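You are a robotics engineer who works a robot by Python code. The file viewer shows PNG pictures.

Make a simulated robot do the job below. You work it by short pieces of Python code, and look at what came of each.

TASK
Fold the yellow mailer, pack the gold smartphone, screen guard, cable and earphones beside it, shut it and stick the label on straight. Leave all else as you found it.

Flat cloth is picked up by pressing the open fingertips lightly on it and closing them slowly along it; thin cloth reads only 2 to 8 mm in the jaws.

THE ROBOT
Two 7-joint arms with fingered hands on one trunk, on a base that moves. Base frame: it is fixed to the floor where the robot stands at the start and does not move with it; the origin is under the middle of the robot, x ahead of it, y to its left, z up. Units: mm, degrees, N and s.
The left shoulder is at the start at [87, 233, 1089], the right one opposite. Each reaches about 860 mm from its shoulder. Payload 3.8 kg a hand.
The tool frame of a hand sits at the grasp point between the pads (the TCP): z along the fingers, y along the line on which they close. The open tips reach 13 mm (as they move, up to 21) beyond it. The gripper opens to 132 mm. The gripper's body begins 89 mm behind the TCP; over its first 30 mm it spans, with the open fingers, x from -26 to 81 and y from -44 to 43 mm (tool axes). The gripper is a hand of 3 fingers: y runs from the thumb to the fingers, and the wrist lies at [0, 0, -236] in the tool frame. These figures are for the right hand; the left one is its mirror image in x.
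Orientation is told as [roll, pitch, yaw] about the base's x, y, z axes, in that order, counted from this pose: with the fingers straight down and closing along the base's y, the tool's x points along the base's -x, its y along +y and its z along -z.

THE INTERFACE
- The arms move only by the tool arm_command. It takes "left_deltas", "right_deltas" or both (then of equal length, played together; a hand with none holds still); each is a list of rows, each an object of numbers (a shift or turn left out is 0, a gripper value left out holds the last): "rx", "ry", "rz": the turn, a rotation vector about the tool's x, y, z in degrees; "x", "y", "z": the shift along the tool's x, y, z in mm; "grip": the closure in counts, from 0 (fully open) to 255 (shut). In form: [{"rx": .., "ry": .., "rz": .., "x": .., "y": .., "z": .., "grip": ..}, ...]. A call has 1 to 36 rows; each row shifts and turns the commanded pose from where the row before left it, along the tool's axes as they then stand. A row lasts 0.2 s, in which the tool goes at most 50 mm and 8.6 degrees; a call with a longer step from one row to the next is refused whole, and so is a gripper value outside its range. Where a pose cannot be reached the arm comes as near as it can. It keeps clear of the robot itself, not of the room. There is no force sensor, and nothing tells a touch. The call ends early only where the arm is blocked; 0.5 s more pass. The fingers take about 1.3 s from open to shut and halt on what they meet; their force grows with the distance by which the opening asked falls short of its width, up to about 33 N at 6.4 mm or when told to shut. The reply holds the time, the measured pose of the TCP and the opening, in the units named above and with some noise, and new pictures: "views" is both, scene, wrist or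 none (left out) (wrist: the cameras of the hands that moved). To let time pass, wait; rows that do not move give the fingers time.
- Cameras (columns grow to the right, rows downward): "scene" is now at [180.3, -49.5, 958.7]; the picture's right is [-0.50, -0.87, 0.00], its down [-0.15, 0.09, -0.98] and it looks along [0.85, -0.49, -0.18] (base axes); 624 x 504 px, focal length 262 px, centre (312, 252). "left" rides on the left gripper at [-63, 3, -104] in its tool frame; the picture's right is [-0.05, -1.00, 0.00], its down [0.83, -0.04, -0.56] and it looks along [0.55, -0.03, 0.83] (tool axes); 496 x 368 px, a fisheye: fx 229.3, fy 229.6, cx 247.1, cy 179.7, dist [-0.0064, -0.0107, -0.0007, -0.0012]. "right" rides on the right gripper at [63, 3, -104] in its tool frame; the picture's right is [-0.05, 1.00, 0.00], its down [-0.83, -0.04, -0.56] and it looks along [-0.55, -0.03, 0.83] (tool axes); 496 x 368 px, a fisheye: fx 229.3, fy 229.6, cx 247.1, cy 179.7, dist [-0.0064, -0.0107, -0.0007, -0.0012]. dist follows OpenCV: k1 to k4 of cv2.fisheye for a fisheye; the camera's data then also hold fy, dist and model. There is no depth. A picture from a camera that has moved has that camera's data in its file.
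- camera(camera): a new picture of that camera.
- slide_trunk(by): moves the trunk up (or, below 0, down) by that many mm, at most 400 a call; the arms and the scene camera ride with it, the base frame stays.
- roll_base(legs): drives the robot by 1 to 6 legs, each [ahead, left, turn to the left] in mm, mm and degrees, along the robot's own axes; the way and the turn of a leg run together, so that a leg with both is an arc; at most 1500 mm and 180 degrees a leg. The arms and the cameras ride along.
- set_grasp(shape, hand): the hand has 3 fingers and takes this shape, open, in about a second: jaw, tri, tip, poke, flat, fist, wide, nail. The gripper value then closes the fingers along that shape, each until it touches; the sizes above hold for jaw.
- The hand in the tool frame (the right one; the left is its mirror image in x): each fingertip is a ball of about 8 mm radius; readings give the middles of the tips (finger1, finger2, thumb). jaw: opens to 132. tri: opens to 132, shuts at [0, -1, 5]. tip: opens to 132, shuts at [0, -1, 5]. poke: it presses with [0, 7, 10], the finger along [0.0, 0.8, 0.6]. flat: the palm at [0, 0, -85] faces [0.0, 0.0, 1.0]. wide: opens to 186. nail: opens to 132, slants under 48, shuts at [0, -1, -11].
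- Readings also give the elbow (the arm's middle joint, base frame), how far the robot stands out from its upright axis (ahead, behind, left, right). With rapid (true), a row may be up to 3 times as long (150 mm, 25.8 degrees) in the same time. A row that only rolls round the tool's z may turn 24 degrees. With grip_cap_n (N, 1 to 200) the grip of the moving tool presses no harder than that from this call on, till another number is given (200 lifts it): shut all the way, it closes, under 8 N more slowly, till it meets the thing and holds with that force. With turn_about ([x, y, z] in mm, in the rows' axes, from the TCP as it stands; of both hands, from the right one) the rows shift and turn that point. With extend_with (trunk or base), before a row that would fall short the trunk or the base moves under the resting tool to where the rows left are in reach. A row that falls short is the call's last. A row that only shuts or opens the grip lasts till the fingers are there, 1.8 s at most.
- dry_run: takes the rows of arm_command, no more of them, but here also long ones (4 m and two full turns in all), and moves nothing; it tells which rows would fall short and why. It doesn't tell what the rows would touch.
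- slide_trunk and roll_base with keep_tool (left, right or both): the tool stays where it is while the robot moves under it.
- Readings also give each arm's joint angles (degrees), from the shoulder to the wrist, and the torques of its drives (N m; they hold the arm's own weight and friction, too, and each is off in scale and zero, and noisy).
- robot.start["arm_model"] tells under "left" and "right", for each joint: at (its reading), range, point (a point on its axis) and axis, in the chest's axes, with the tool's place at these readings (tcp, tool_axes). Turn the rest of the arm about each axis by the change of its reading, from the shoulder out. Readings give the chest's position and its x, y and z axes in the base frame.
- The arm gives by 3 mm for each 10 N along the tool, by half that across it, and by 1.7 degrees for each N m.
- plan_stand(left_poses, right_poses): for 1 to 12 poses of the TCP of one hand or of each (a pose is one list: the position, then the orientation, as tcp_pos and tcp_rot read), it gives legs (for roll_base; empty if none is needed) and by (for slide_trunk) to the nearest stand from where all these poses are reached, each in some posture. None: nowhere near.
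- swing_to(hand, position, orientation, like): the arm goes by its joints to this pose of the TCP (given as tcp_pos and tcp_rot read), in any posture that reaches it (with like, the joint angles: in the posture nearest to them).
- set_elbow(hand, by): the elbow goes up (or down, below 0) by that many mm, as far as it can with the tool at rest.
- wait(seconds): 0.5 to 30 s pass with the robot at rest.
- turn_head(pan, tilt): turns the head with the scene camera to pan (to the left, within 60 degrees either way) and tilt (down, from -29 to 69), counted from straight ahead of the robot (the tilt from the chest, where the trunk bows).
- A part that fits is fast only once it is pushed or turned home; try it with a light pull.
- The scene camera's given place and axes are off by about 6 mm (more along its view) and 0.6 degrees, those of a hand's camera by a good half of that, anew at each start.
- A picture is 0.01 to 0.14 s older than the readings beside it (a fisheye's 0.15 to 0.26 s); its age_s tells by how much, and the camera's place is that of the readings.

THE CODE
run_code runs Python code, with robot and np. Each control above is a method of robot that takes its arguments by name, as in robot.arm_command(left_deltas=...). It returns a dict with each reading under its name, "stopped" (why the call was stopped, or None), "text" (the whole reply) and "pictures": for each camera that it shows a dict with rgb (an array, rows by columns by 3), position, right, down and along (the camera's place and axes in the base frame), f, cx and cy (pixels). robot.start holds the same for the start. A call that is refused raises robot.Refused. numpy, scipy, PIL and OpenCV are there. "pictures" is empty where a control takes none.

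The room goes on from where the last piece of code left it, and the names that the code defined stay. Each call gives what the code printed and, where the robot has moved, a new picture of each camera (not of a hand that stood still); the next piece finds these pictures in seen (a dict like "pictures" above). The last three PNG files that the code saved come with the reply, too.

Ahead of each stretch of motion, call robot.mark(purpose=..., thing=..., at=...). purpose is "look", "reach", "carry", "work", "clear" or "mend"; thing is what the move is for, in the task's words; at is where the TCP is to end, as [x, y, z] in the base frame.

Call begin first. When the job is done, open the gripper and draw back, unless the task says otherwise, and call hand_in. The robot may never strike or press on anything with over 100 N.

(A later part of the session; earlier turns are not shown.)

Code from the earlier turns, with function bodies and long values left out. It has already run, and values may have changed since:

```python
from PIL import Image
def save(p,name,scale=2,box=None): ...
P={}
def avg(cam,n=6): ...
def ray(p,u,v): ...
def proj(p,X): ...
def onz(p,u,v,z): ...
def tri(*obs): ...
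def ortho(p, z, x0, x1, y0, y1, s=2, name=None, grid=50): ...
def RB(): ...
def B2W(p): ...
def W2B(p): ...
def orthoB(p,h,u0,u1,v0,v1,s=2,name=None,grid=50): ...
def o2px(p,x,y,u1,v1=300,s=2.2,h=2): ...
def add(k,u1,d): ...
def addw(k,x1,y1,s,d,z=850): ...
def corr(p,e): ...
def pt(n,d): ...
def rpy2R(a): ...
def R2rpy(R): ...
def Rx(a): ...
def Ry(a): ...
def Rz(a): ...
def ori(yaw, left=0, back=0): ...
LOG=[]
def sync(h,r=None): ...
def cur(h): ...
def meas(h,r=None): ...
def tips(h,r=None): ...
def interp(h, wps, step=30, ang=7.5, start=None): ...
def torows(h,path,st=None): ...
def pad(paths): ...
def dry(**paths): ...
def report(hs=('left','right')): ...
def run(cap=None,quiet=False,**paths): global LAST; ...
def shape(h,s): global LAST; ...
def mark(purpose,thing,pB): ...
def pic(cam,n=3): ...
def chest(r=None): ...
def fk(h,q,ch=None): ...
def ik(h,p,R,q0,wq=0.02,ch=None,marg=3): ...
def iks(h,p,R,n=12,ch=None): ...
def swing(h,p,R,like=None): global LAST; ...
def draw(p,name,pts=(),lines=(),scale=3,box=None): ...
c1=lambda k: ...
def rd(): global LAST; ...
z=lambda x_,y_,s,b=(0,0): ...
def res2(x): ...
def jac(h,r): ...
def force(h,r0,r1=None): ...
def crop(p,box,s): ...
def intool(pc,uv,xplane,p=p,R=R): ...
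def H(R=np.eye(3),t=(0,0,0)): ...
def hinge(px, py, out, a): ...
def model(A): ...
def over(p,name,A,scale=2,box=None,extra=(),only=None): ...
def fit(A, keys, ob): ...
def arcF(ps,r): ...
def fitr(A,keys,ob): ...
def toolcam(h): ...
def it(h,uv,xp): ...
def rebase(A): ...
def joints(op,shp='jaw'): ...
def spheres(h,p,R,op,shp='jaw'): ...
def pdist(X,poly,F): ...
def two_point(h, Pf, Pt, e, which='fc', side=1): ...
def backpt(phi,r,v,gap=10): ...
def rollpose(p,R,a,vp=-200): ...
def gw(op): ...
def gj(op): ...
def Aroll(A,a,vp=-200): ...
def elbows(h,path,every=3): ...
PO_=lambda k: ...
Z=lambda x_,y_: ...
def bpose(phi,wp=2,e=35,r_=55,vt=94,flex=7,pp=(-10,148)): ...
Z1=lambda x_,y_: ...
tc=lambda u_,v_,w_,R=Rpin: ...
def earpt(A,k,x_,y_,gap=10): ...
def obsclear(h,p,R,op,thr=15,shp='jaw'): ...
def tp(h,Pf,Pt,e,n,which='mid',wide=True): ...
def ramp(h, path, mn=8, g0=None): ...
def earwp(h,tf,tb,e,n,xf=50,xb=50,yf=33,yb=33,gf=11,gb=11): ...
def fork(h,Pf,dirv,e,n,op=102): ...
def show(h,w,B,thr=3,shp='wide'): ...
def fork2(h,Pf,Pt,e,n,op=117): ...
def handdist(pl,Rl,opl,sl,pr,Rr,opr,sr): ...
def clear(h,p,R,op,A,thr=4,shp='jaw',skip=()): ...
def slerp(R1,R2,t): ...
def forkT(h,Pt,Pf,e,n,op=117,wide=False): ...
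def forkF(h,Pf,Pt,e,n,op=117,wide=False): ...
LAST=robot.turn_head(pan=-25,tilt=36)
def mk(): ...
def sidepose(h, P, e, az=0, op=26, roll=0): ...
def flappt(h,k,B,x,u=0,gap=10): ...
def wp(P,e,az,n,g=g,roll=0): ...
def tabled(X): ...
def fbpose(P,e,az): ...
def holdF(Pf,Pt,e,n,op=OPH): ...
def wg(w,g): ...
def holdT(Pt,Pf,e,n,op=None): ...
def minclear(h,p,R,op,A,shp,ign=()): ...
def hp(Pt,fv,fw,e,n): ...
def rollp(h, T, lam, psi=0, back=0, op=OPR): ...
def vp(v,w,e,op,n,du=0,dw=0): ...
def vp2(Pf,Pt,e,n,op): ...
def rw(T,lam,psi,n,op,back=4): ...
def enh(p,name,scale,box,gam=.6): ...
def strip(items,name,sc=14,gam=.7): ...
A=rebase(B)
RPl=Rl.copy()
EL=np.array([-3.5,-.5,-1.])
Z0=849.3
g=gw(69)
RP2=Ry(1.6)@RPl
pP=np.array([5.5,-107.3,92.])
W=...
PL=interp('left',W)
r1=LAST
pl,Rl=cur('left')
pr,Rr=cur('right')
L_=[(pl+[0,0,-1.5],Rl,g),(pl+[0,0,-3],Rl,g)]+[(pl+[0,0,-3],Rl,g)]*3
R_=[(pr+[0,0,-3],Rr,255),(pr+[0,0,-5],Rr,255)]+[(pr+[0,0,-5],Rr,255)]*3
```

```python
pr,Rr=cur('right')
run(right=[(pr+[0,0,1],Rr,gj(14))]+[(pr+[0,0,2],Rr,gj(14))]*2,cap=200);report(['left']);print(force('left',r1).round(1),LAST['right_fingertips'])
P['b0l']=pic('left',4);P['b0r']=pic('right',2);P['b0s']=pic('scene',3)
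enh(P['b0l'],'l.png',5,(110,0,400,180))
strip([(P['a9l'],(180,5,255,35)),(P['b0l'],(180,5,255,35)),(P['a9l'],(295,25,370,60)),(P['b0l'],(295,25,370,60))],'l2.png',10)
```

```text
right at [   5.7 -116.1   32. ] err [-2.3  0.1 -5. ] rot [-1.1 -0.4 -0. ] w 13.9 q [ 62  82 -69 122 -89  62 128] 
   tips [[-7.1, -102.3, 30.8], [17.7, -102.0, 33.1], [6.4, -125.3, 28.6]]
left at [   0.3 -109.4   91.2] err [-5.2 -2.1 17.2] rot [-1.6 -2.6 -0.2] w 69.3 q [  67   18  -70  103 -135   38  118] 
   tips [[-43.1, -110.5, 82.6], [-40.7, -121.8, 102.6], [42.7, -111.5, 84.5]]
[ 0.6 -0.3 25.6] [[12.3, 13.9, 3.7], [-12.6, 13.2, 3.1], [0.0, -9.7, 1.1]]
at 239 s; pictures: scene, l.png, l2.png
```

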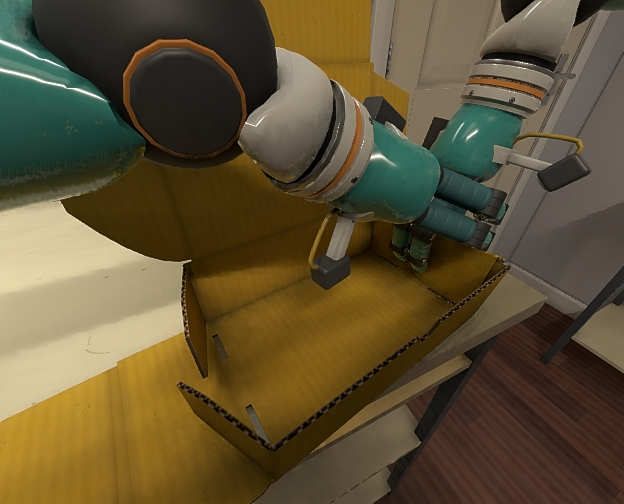

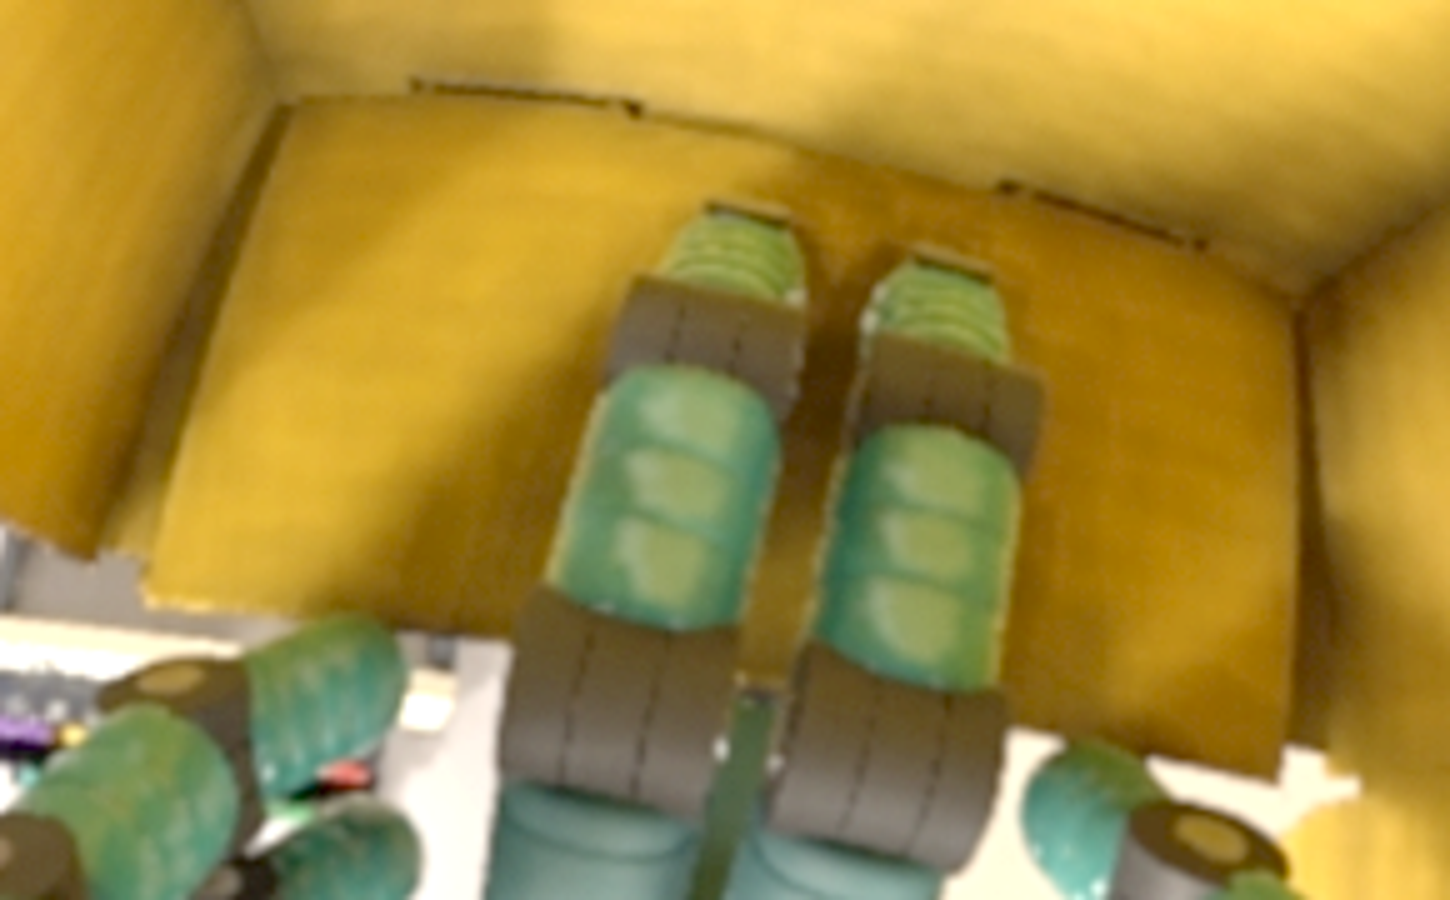

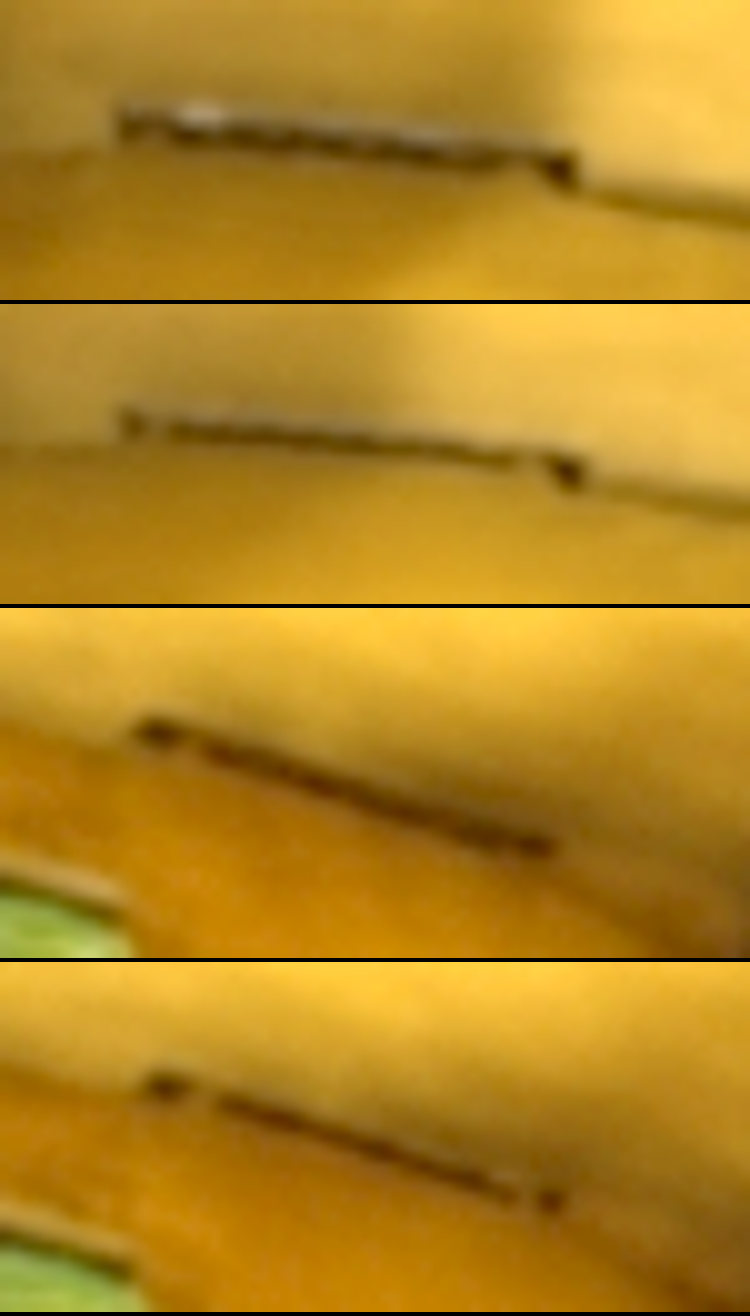

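```python
pr,Rr=cur('right')
run(right=[(pr,Rr,gj(19))],cap=200);report(['left']);print(force('left',r1).round(1),LAST['right_fingertips'])
P['b1l']=pic('left',4);P['b1r']=pic('right',2);P['b1s']=pic('scene',3)
enh(P['b1l'],'l.png',5,(110,0,400,180));enh(P['b1r'],'r.png',3,(120,0,496,330))
strip([(P['b0l'],(180,5,255,35)),(P['b1l'],(180,5,255,35)),(P['b0l'],(295,25,370,60)),(P['b1l'],(295,25,370,60))],'l2.png',10)
```

```text
right at [   5.3 -114.1   31.4] err [-2.7  2.1 -5.6] rot [-1.1 -0.5 -0. ] w 22.0 q [ 62  82 -69 122 -89  62 128] 
   tips [[-7.7, -97.7, 31.7], [17.1, -98.7, 32.7], [6.4, -126.2, 27.1]]
left at [   0.2 -109.4   89.5] err [-5.3 -2.1 15.5] rot [-1.6 -2.5 -0.3] w 69.1 q [  67   18  -70  103 -135   38  118] 
   tips [[-43.2, -110.4, 81.0], [-40.8, -121.7, 100.9], [44.4, -111.5, 82.3]]
[ 0.8 -3.5 24.3] [[12.2, 16.8, 2.9], [-12.5, 14.5, 3.2], [-0.2, -12.8, 1.3]]
at 240 s; pictures: scene, right, l.png, r.png, l2.png
```

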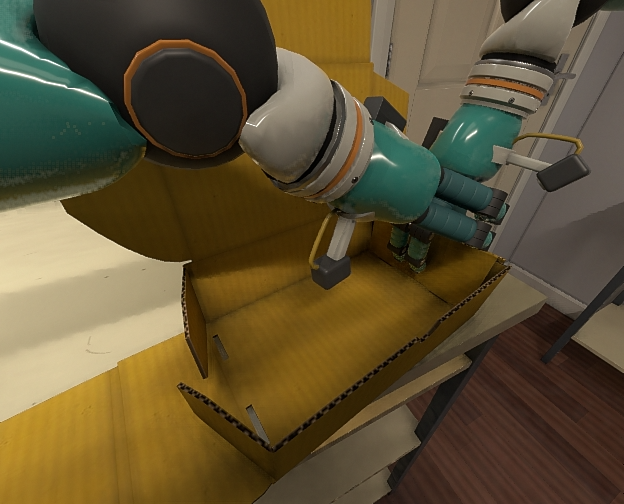

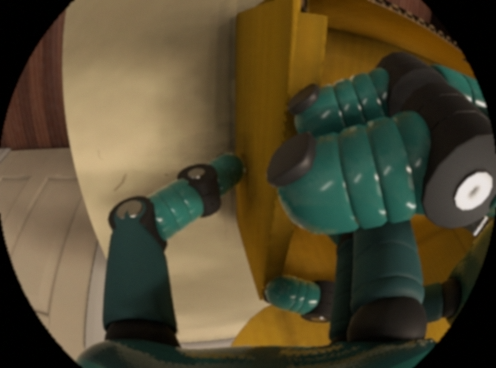

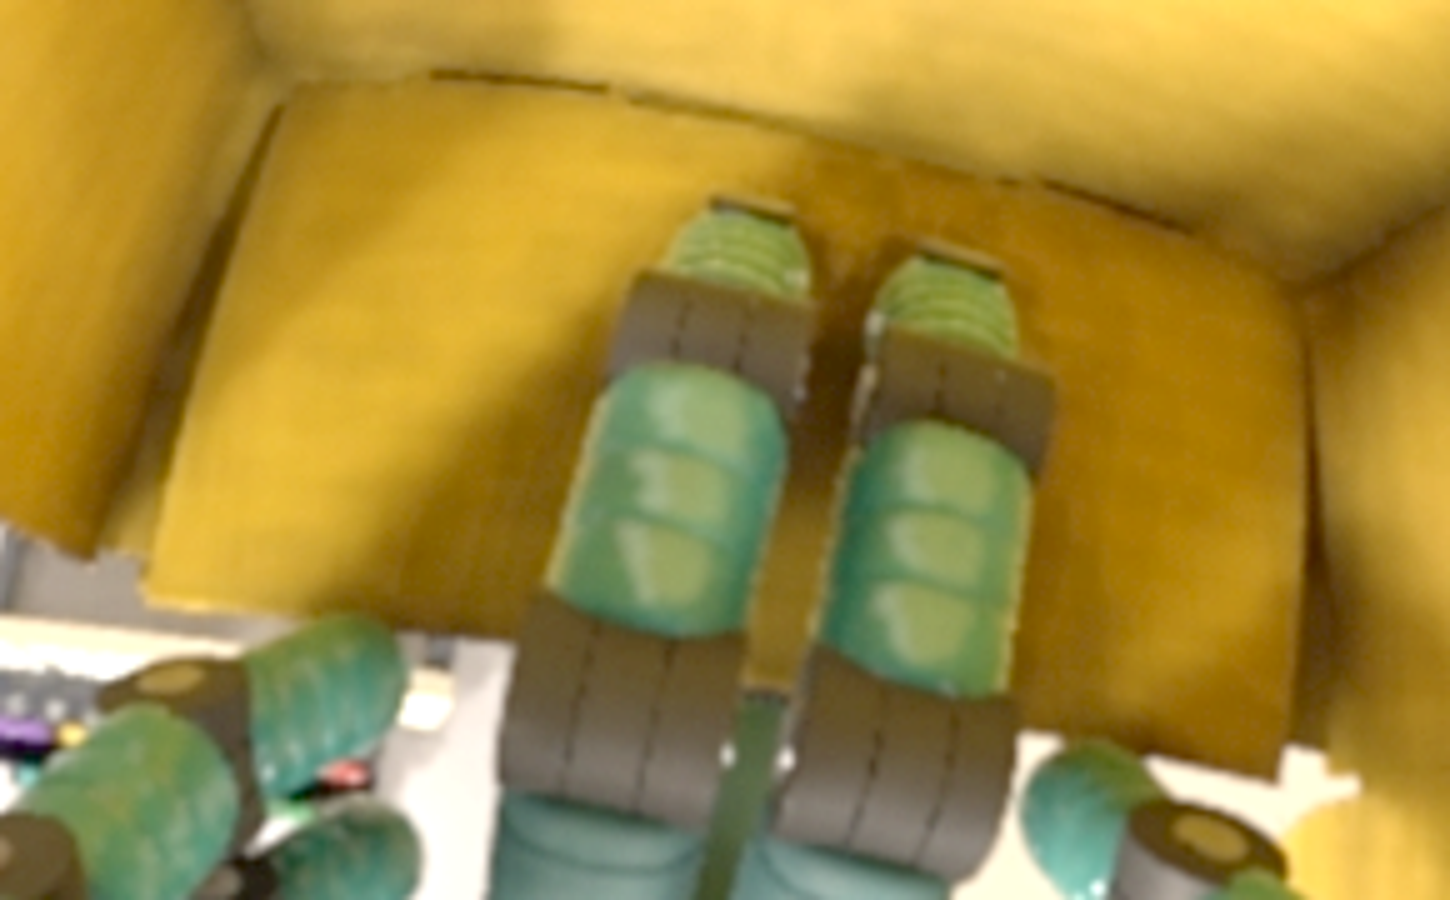

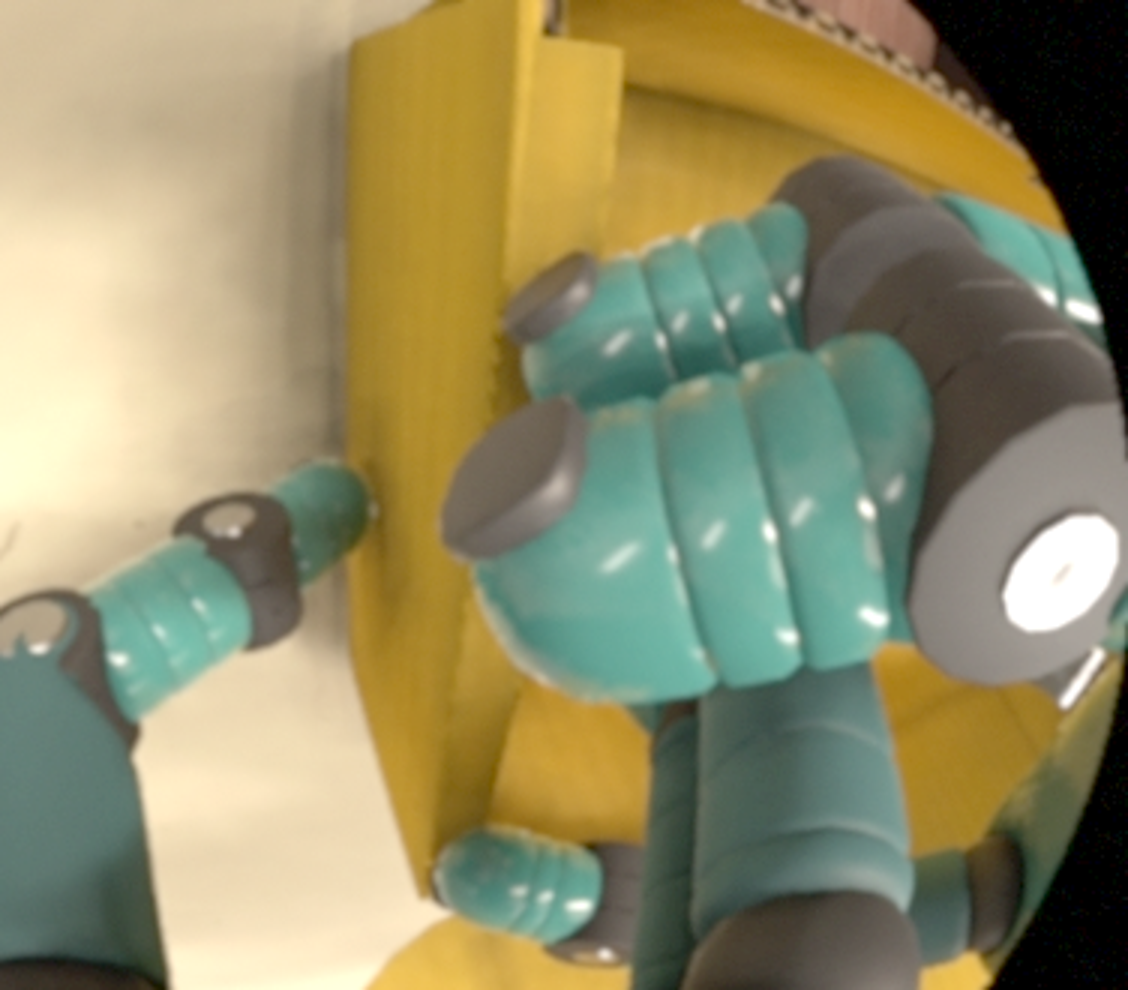

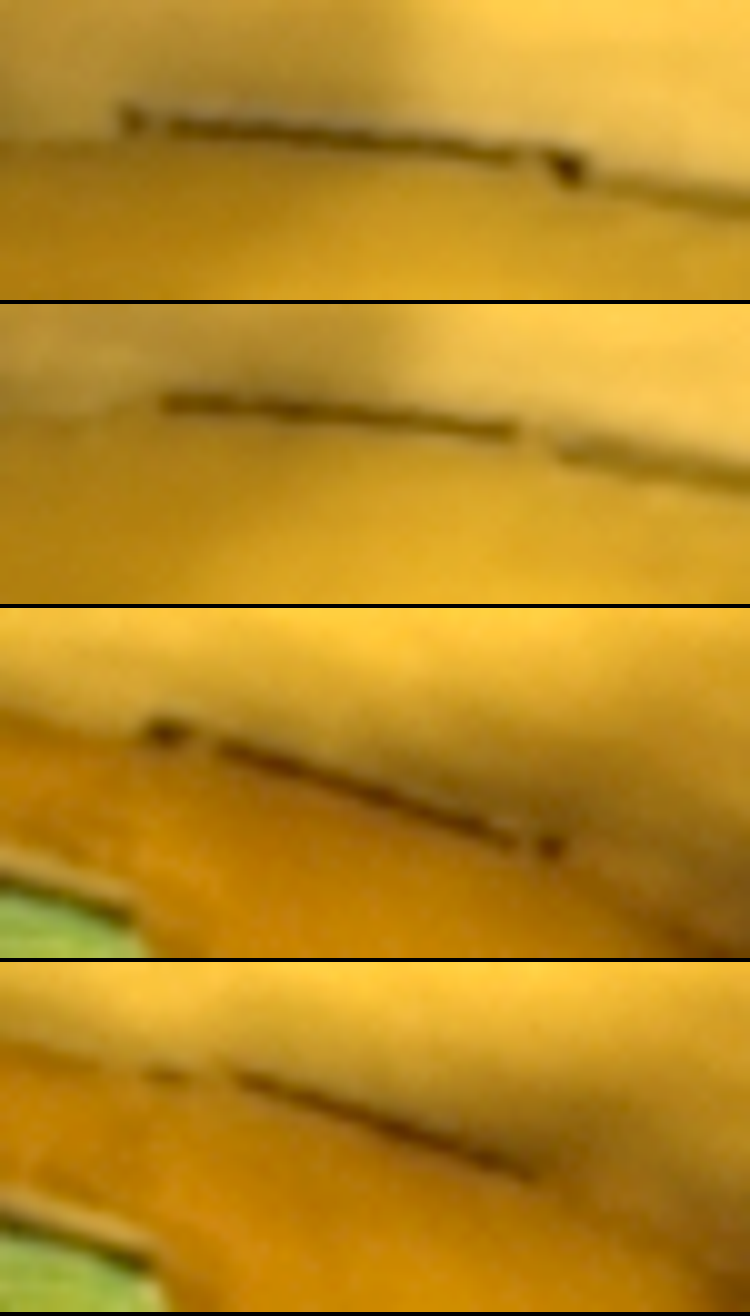

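```python
Rr_=P['b1r'];T=tips('left');print(T.round(1))
def circ(p,C,r=8):
    o=W2B(p['position']);d=C-o;d/=np.linalg.norm(d);e1=np.cross(d,[0,0,1.]);e1/=np.linalg.norm(e1);e2=np.cross(d,e1)
    return [C+r*(np.cos(t)*e1+np.sin(t)*e2) for t in np.linspace(0,2*np.pi,17)]
Q=dict(Rr_);im=Rr_['rgb'].astype(float)/255;Q['rgb']=((im/np.percentile(im,98)).clip(0,1)**.6*255)
for px in[(620,47),(610,170),(515,20),(508,200),(520,700),(495,810)]: print(px,W2B(onz(Rr_,120+px[0]/3,px[1]/3,Z0+74)).round(1))
draw(Q,'r.png',list(T)+list(T-[0,0,8]),[circ(Rr_,c) for c in T]+[circ(Rr_,c) for c in tips('right')],4,(170,0,450,330))
Ll=P['b1l'];Q=dict(Ll);im=Ll['rgb'].astype(float)/255;Q['rgb']=((im/np.percentile(im,98)).clip(0,1)**.6*255)
draw(Q,'l.png',list(T),[circ(Ll,c) for c in T]+[circ(Ll,c) for c in tips('right')],5,(110,20,400,210))
```

```text
[[ -43.2 -110.4   81. ]
 [ -40.8 -121.7  100.9]
 [  44.4 -111.5   82.3]]
(620, 47) [ -72.5 -109.1   74. ]
(610, 170) [ -61.4 -109.2   74. ]
(515, 20) [ -73.3 -118.6   74. ]
(508, 200) [ -58.3 -118.5   74. ]
(520, 700) [   4.2 -109.4   74. ]
(495, 810) [  33.9 -109.    74. ]
at 240 s; pictures: r.png, l.png
```

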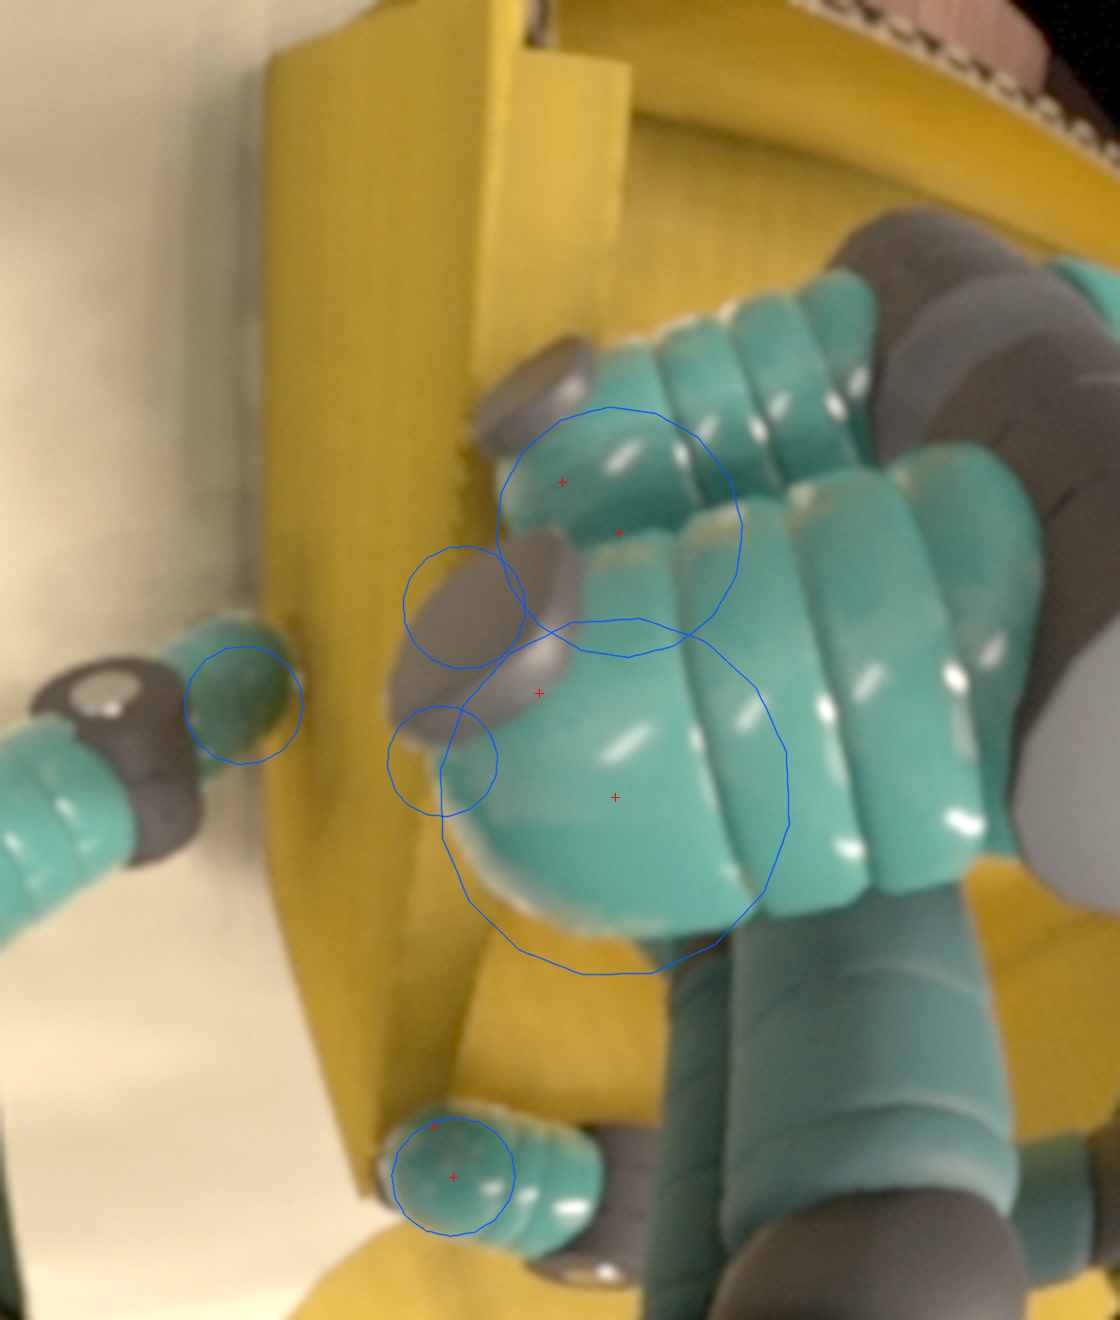

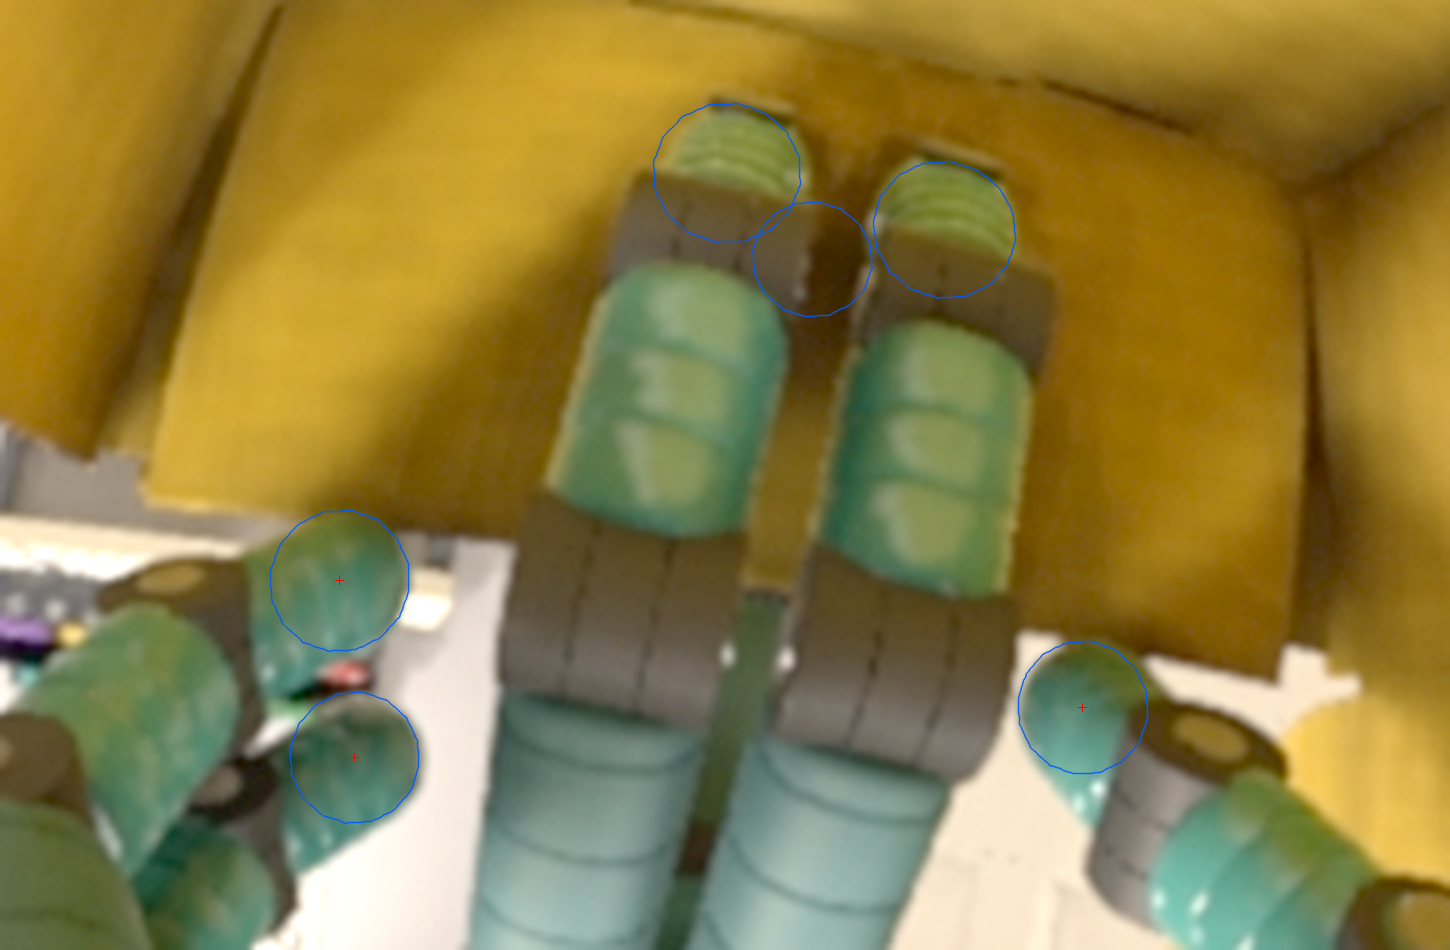

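```python
for i,r in enumerate(LOG):
    if r['stopped']:
        print(i,r['stopped']);print([l for l in r['text'].split('\n') if 'stopped' in l])
for i in (76,77,78,85,86,87,88,89):
    if i<len(LOG): print(i,LOG[i]['t'],LOG[i]['left_joint torques'],LOG[i]['right_joint torques'],LOG[i]['chest position'],meas('left',LOG[i])[0].round(1))
print(jac('left',LAST).round(2));print(jac('right',LAST).round(2))
print(force('right',LOG[78]).round(1),force('right',LOG[83]).round(1))
```

```text
47 stopped in row 7 (right hand): the arm was blocked; the commanded pose is now the measured one
['stopped in row 7 (right hand): the arm was blocked; the commanded pose is now the measured one']
64 stopped in row 5 (right hand): the arm was blocked; the commanded pose is now the measured one
['stopped in row 5 (right hand): the arm was blocked; the commanded pose is now the measured one']
76 213.7 [8.52, 4.36, -0.69, -0.5, 0.45, 2.16, -0.01] [12.74, 7.04, 8.47, 0.51, 0.61, -0.55, 0.04] [193.8, -353.5, 1186.5] [  1.2 -88.5  91.3]
77 214.5 [5.7, 5.18, -5.6, -2.03, 0.94, 3.76, -0.1] [13.48, 7.23, 8.45, 1.53, 0.91, -0.57, 0.06] [193.5, -353.3, 1186.5] [  1.1 -88.8  91. ]
78 217.9 [13.62, 2.05, 6.55, 2.81, -0.24, -0.56, 0.03] [10.66, 7.53, 6.22, -0.03, 0.22, -0.18, 0.06] [194.3, -353.7, 1186.4] [  1.6 -85.9  99.6]
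85 235.8 [5.88, 6.21, -3.43, -2.86, 1.02, 3.55, 0.58] [13.83, 7.39, 8.74, 1.31, 0.74, -0.93, 0.09] [193.5, -355.4, 1185.1] [   1.9 -108.    90.2]
86 237.3 [3.21, 5.88, -5.33, -3.39, 1.19, 4.3, 0.53] [10.55, 6.13, 6.35, 0.22, 0.31, -0.81, 0.06] [192.3, -354.5, 1184.1] [   0.6 -109.    91.3]
87 239.1 [3.92, 5.92, -4.77, -3.73, 1.04, 4.22, 0.57] [10.45, 6.46, 6.44, -0.16, 0.23, -0.39, 0.1] [192.4, -354.6, 1184.1] [   0.3 -109.4   91.2]
88 240.0 [4.47, 7.16, -5.46, -3.58, 1.15, 4.09, 0.41] [10.76, 7.52, 6.18, -0.41, 0.01, -0.05, 0.07] [192.7, -354.4, 1184.0] [   0.2 -109.4   89.5]
[[ 0.1 -0.1  0.3]
 [ 0.5  0.3 -0.1]
 [ 0.2 -0.1  0.5]
 [-0.4 -0.   0.2]
 [-0.1  0.  -0.1]
 [ 0.1  0.1 -0.2]
 [ 0.   0.  -0. ]]
[[ 0.3  0.1  0.3]
 [-0.  -0.5  0.1]
 [ 0.3  0.1  0.3]
 [-0.2  0.3  0. ]
 [-0.1  0.2  0. ]
 [-0.2 -0.1 -0.1]
 [-0.  -0.  -0. ]]
[-0.4  0.7  0.5] [-0.9  5.3  1.3]
at 240 s; pictures: none, as the robot has not moved
```

```python
pl,Rl=cur('left');pr,Rr=cur('right');pm=meas('right')[0];rr0=LAST
mark('work','tabs of the right inner wall',pm+[0,-2,-6])
run(right=[(pr+[0,-1,1],Rr,255),(pr+[0,-1,1],Rr,255),(pr+[0,-1,1],Rr,255)],cap=20);print(LAST['right_fingertips'])
P['b2l']=pic('left',3)
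R_=[(pr+[0,-1,d],Rr,255) for d in(-4,-8,-12,-16,-16)]
L_=[(pl+[0,1,-1],Rl,g)]+[(pl+[0,1.5,-2],Rl,g)]*4
run(left=L_,right=R_);print(force('left',r1).round(1),force('right',rr0).round(1),LAST['right_fingertips'])
P['b3l']=pic('left',4)
enh(P['b3l'],'l.png',5,(110,0,400,180))
strip([(P[k],(180,5,265,32)) for k in('a8l','b0l','b2l','b3l')],'l2.png',14)
```

```text
right at [   4.8 -115.6   32.8] err [-3.2  1.6 -5.2] rot [-1.1 -0.5 -0. ] w 13.7 q [ 62  82 -68 122 -89  62 127] 
   tips [[-7.3, -103.2, 31.8], [16.3, -102.5, 32.4], [4.5, -124.8, 30.4]]
[[11.6, 12.5, 3.2], [-12.0, 11.9, 4.3], [0.9, -9.5, 0.1]]
left at [  -0.3 -107.7   89.9] err [-5.8 -1.9 17.9] rot [-1.9 -2.5 -0.4] w 69.4 q [  67   18  -70  103 -135   38  118] 
   tips [[-43.0, -109.4, 80.5], [-41.3, -119.9, 101.4], [43.5, -108.7, 83.0]]
right at [   5.6 -117.3   26.9] err [-2.5 -0.1  5.9] rot [-0.9 -0.9 -0.2] w 13.3 q [ 61  82 -69 121 -89  62 127] 
   tips [[-6.7, -102.5, 26.2], [16.5, -101.7, 26.4], [6.0, -121.7, 26.4]]
[ 2.6 -5.4 27. ] [-3.4 -5.6 26.3] [[11.7, 14.9, 3.5], [-11.5, 14.4, 5.1], [-0.2, -4.4, -0.6]]
at 242 s; pictures: scene, right, l.png, l2.png
```

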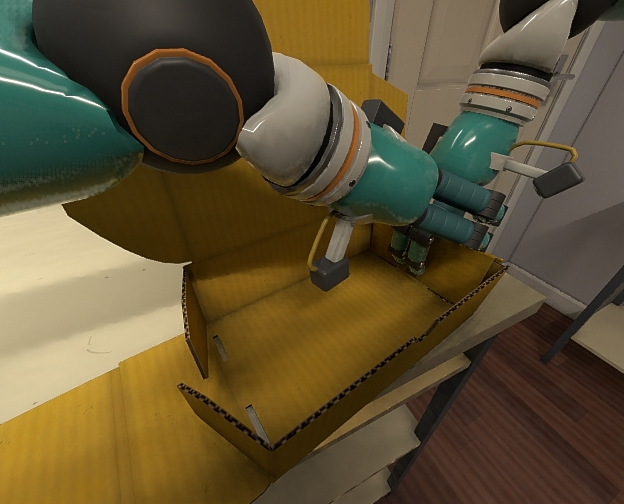

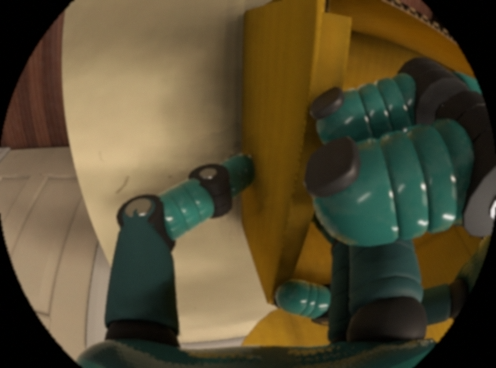

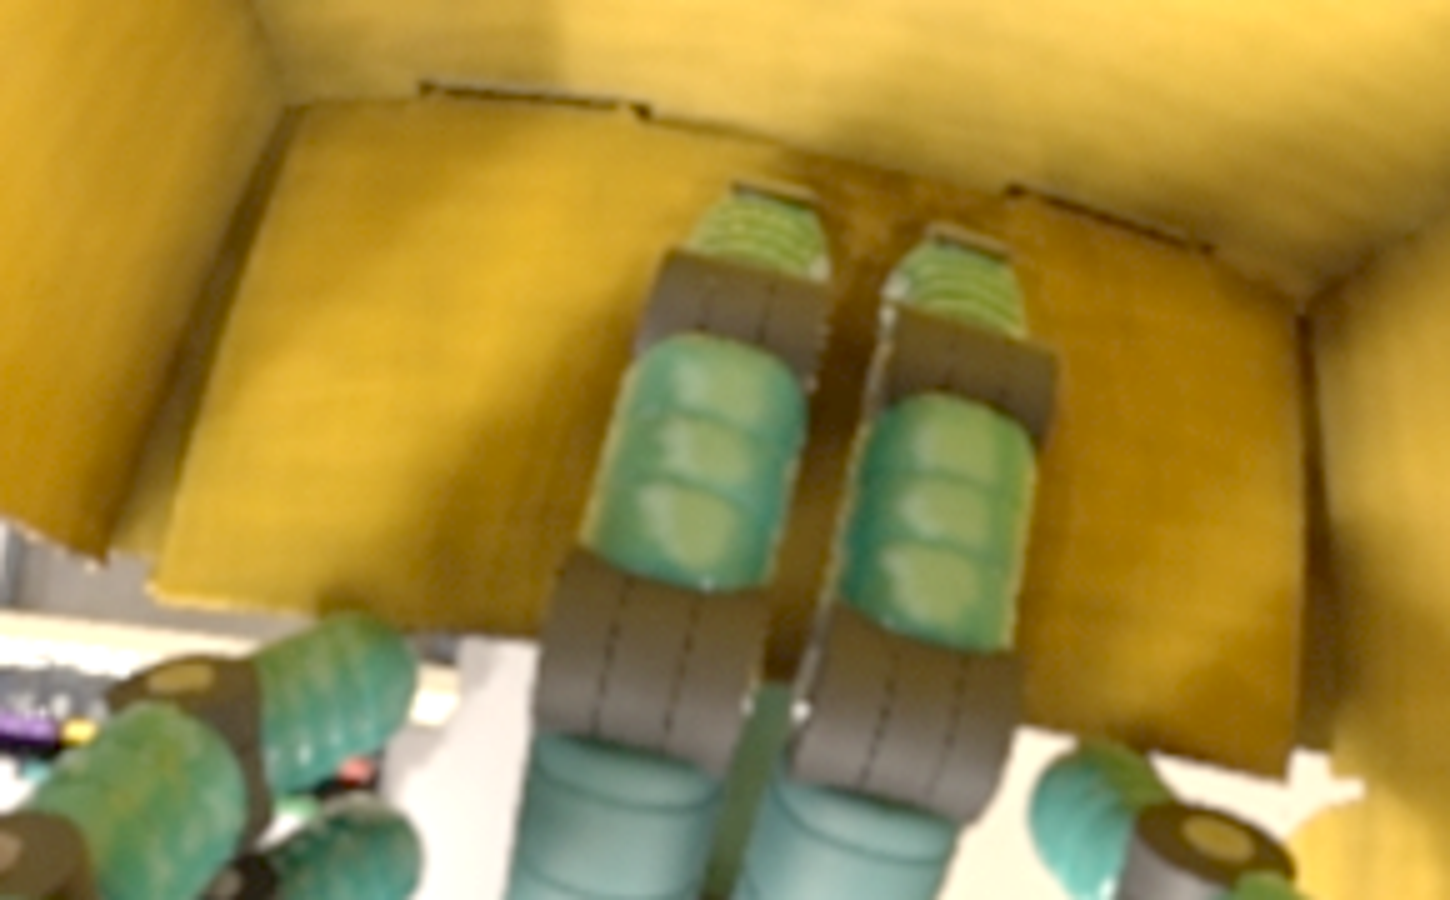

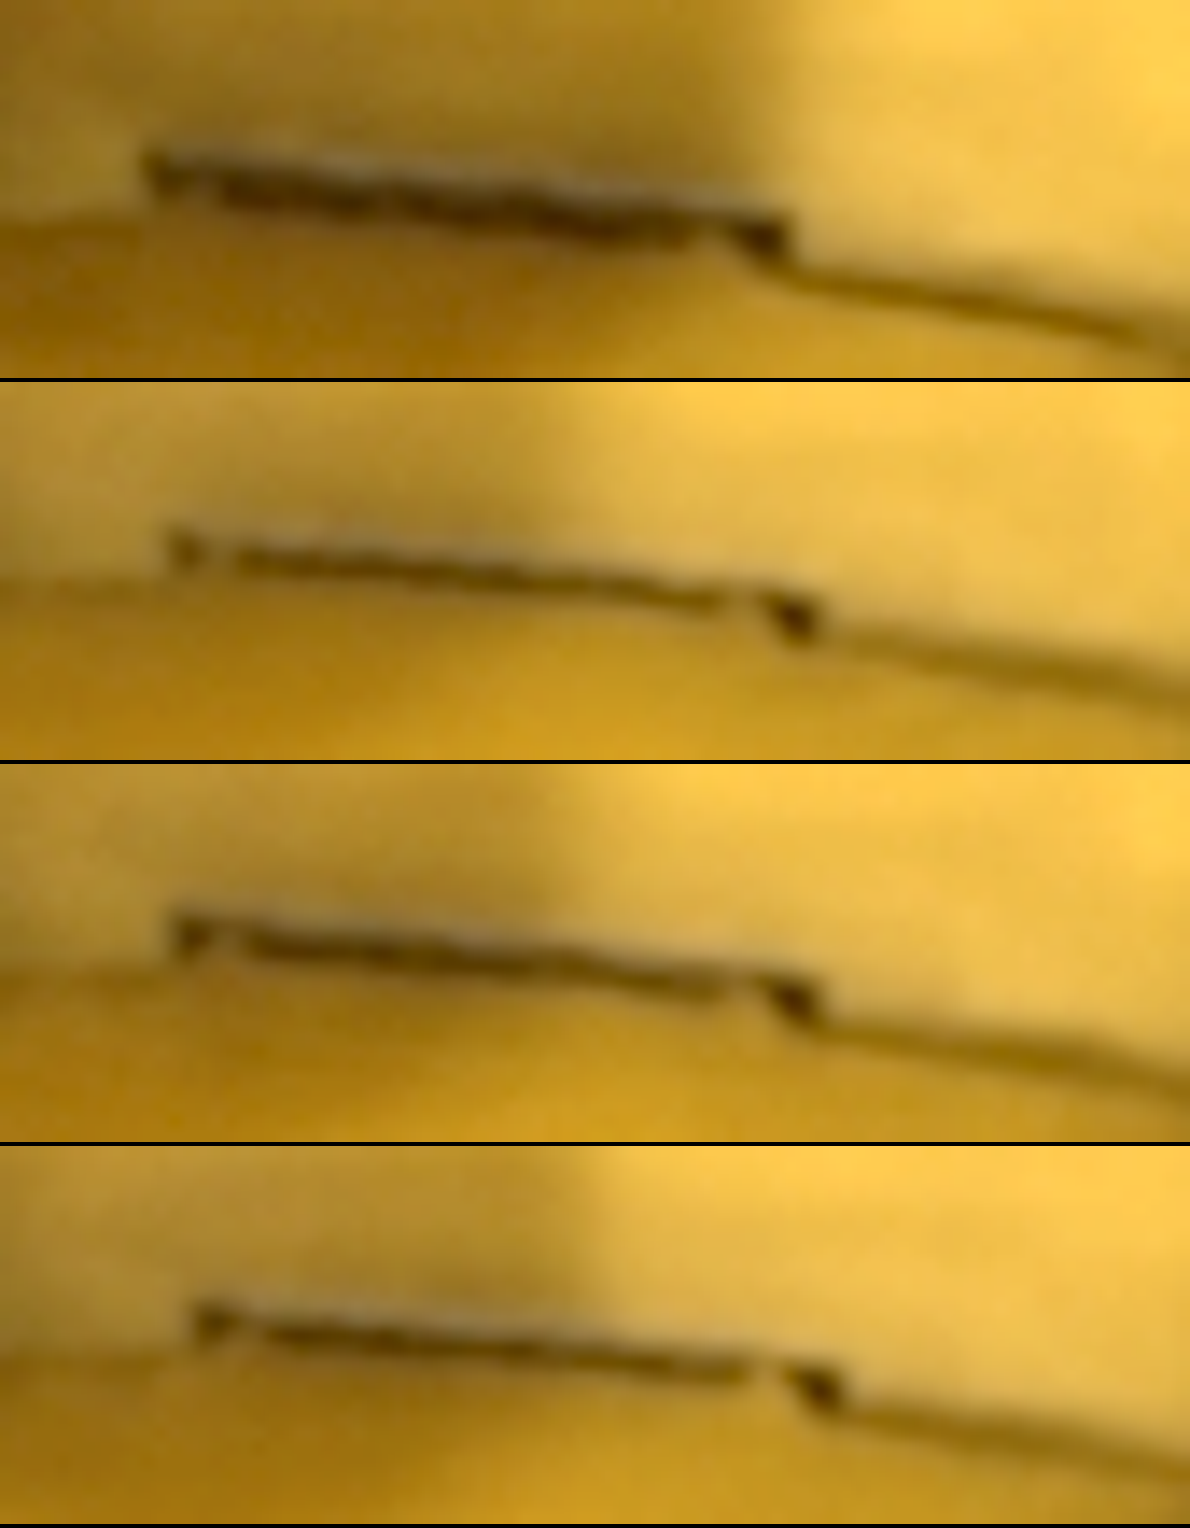

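```python
def grid(items,name,sc=16,gam=.7,cols=3):
    ims=[]
    for p,box in items:
        im=p['rgb'][box[1]:box[3],box[0]:box[2]].astype(float)/255;im=(im/max(np.percentile(im,99),.05)).clip(0,1)**gam
        ims.append(np.pad(np.array(Image.fromarray((im*255).astype('uint8')).resize(((box[2]-box[0])*sc,(box[3]-box[1])*sc),Image.BICUBIC)),((0,4),(0,4),(0,0))))
    while len(ims)%cols: ims.append(ims[0]*0)
    Image.fromarray(np.vstack([np.hstack(ims[i:i+cols]) for i in range(0,len(ims),cols)])).save(name)
P['b3l']=pic('left',8);P['b3s']=pic('scene',6);P['b3r']=pic('right',4)
grid([(P[k],(124,100,156,128)) for k in('n1l','a1l','a5l','a8l','b1l','b3l')],'l.png',14)
grid([(P[k],(352,138,384,166)) for k in('n1l','a1l','a5l','a8l','b1l','b3l')],'l2.png',14)
grid([(P[k],(375,252,455,312)) for k in('a7s','b0s','b1s','b3s')],'s.png',9,cols=2)
```

```text
at 242 s; pictures: l.png, l2.png, s.png
```

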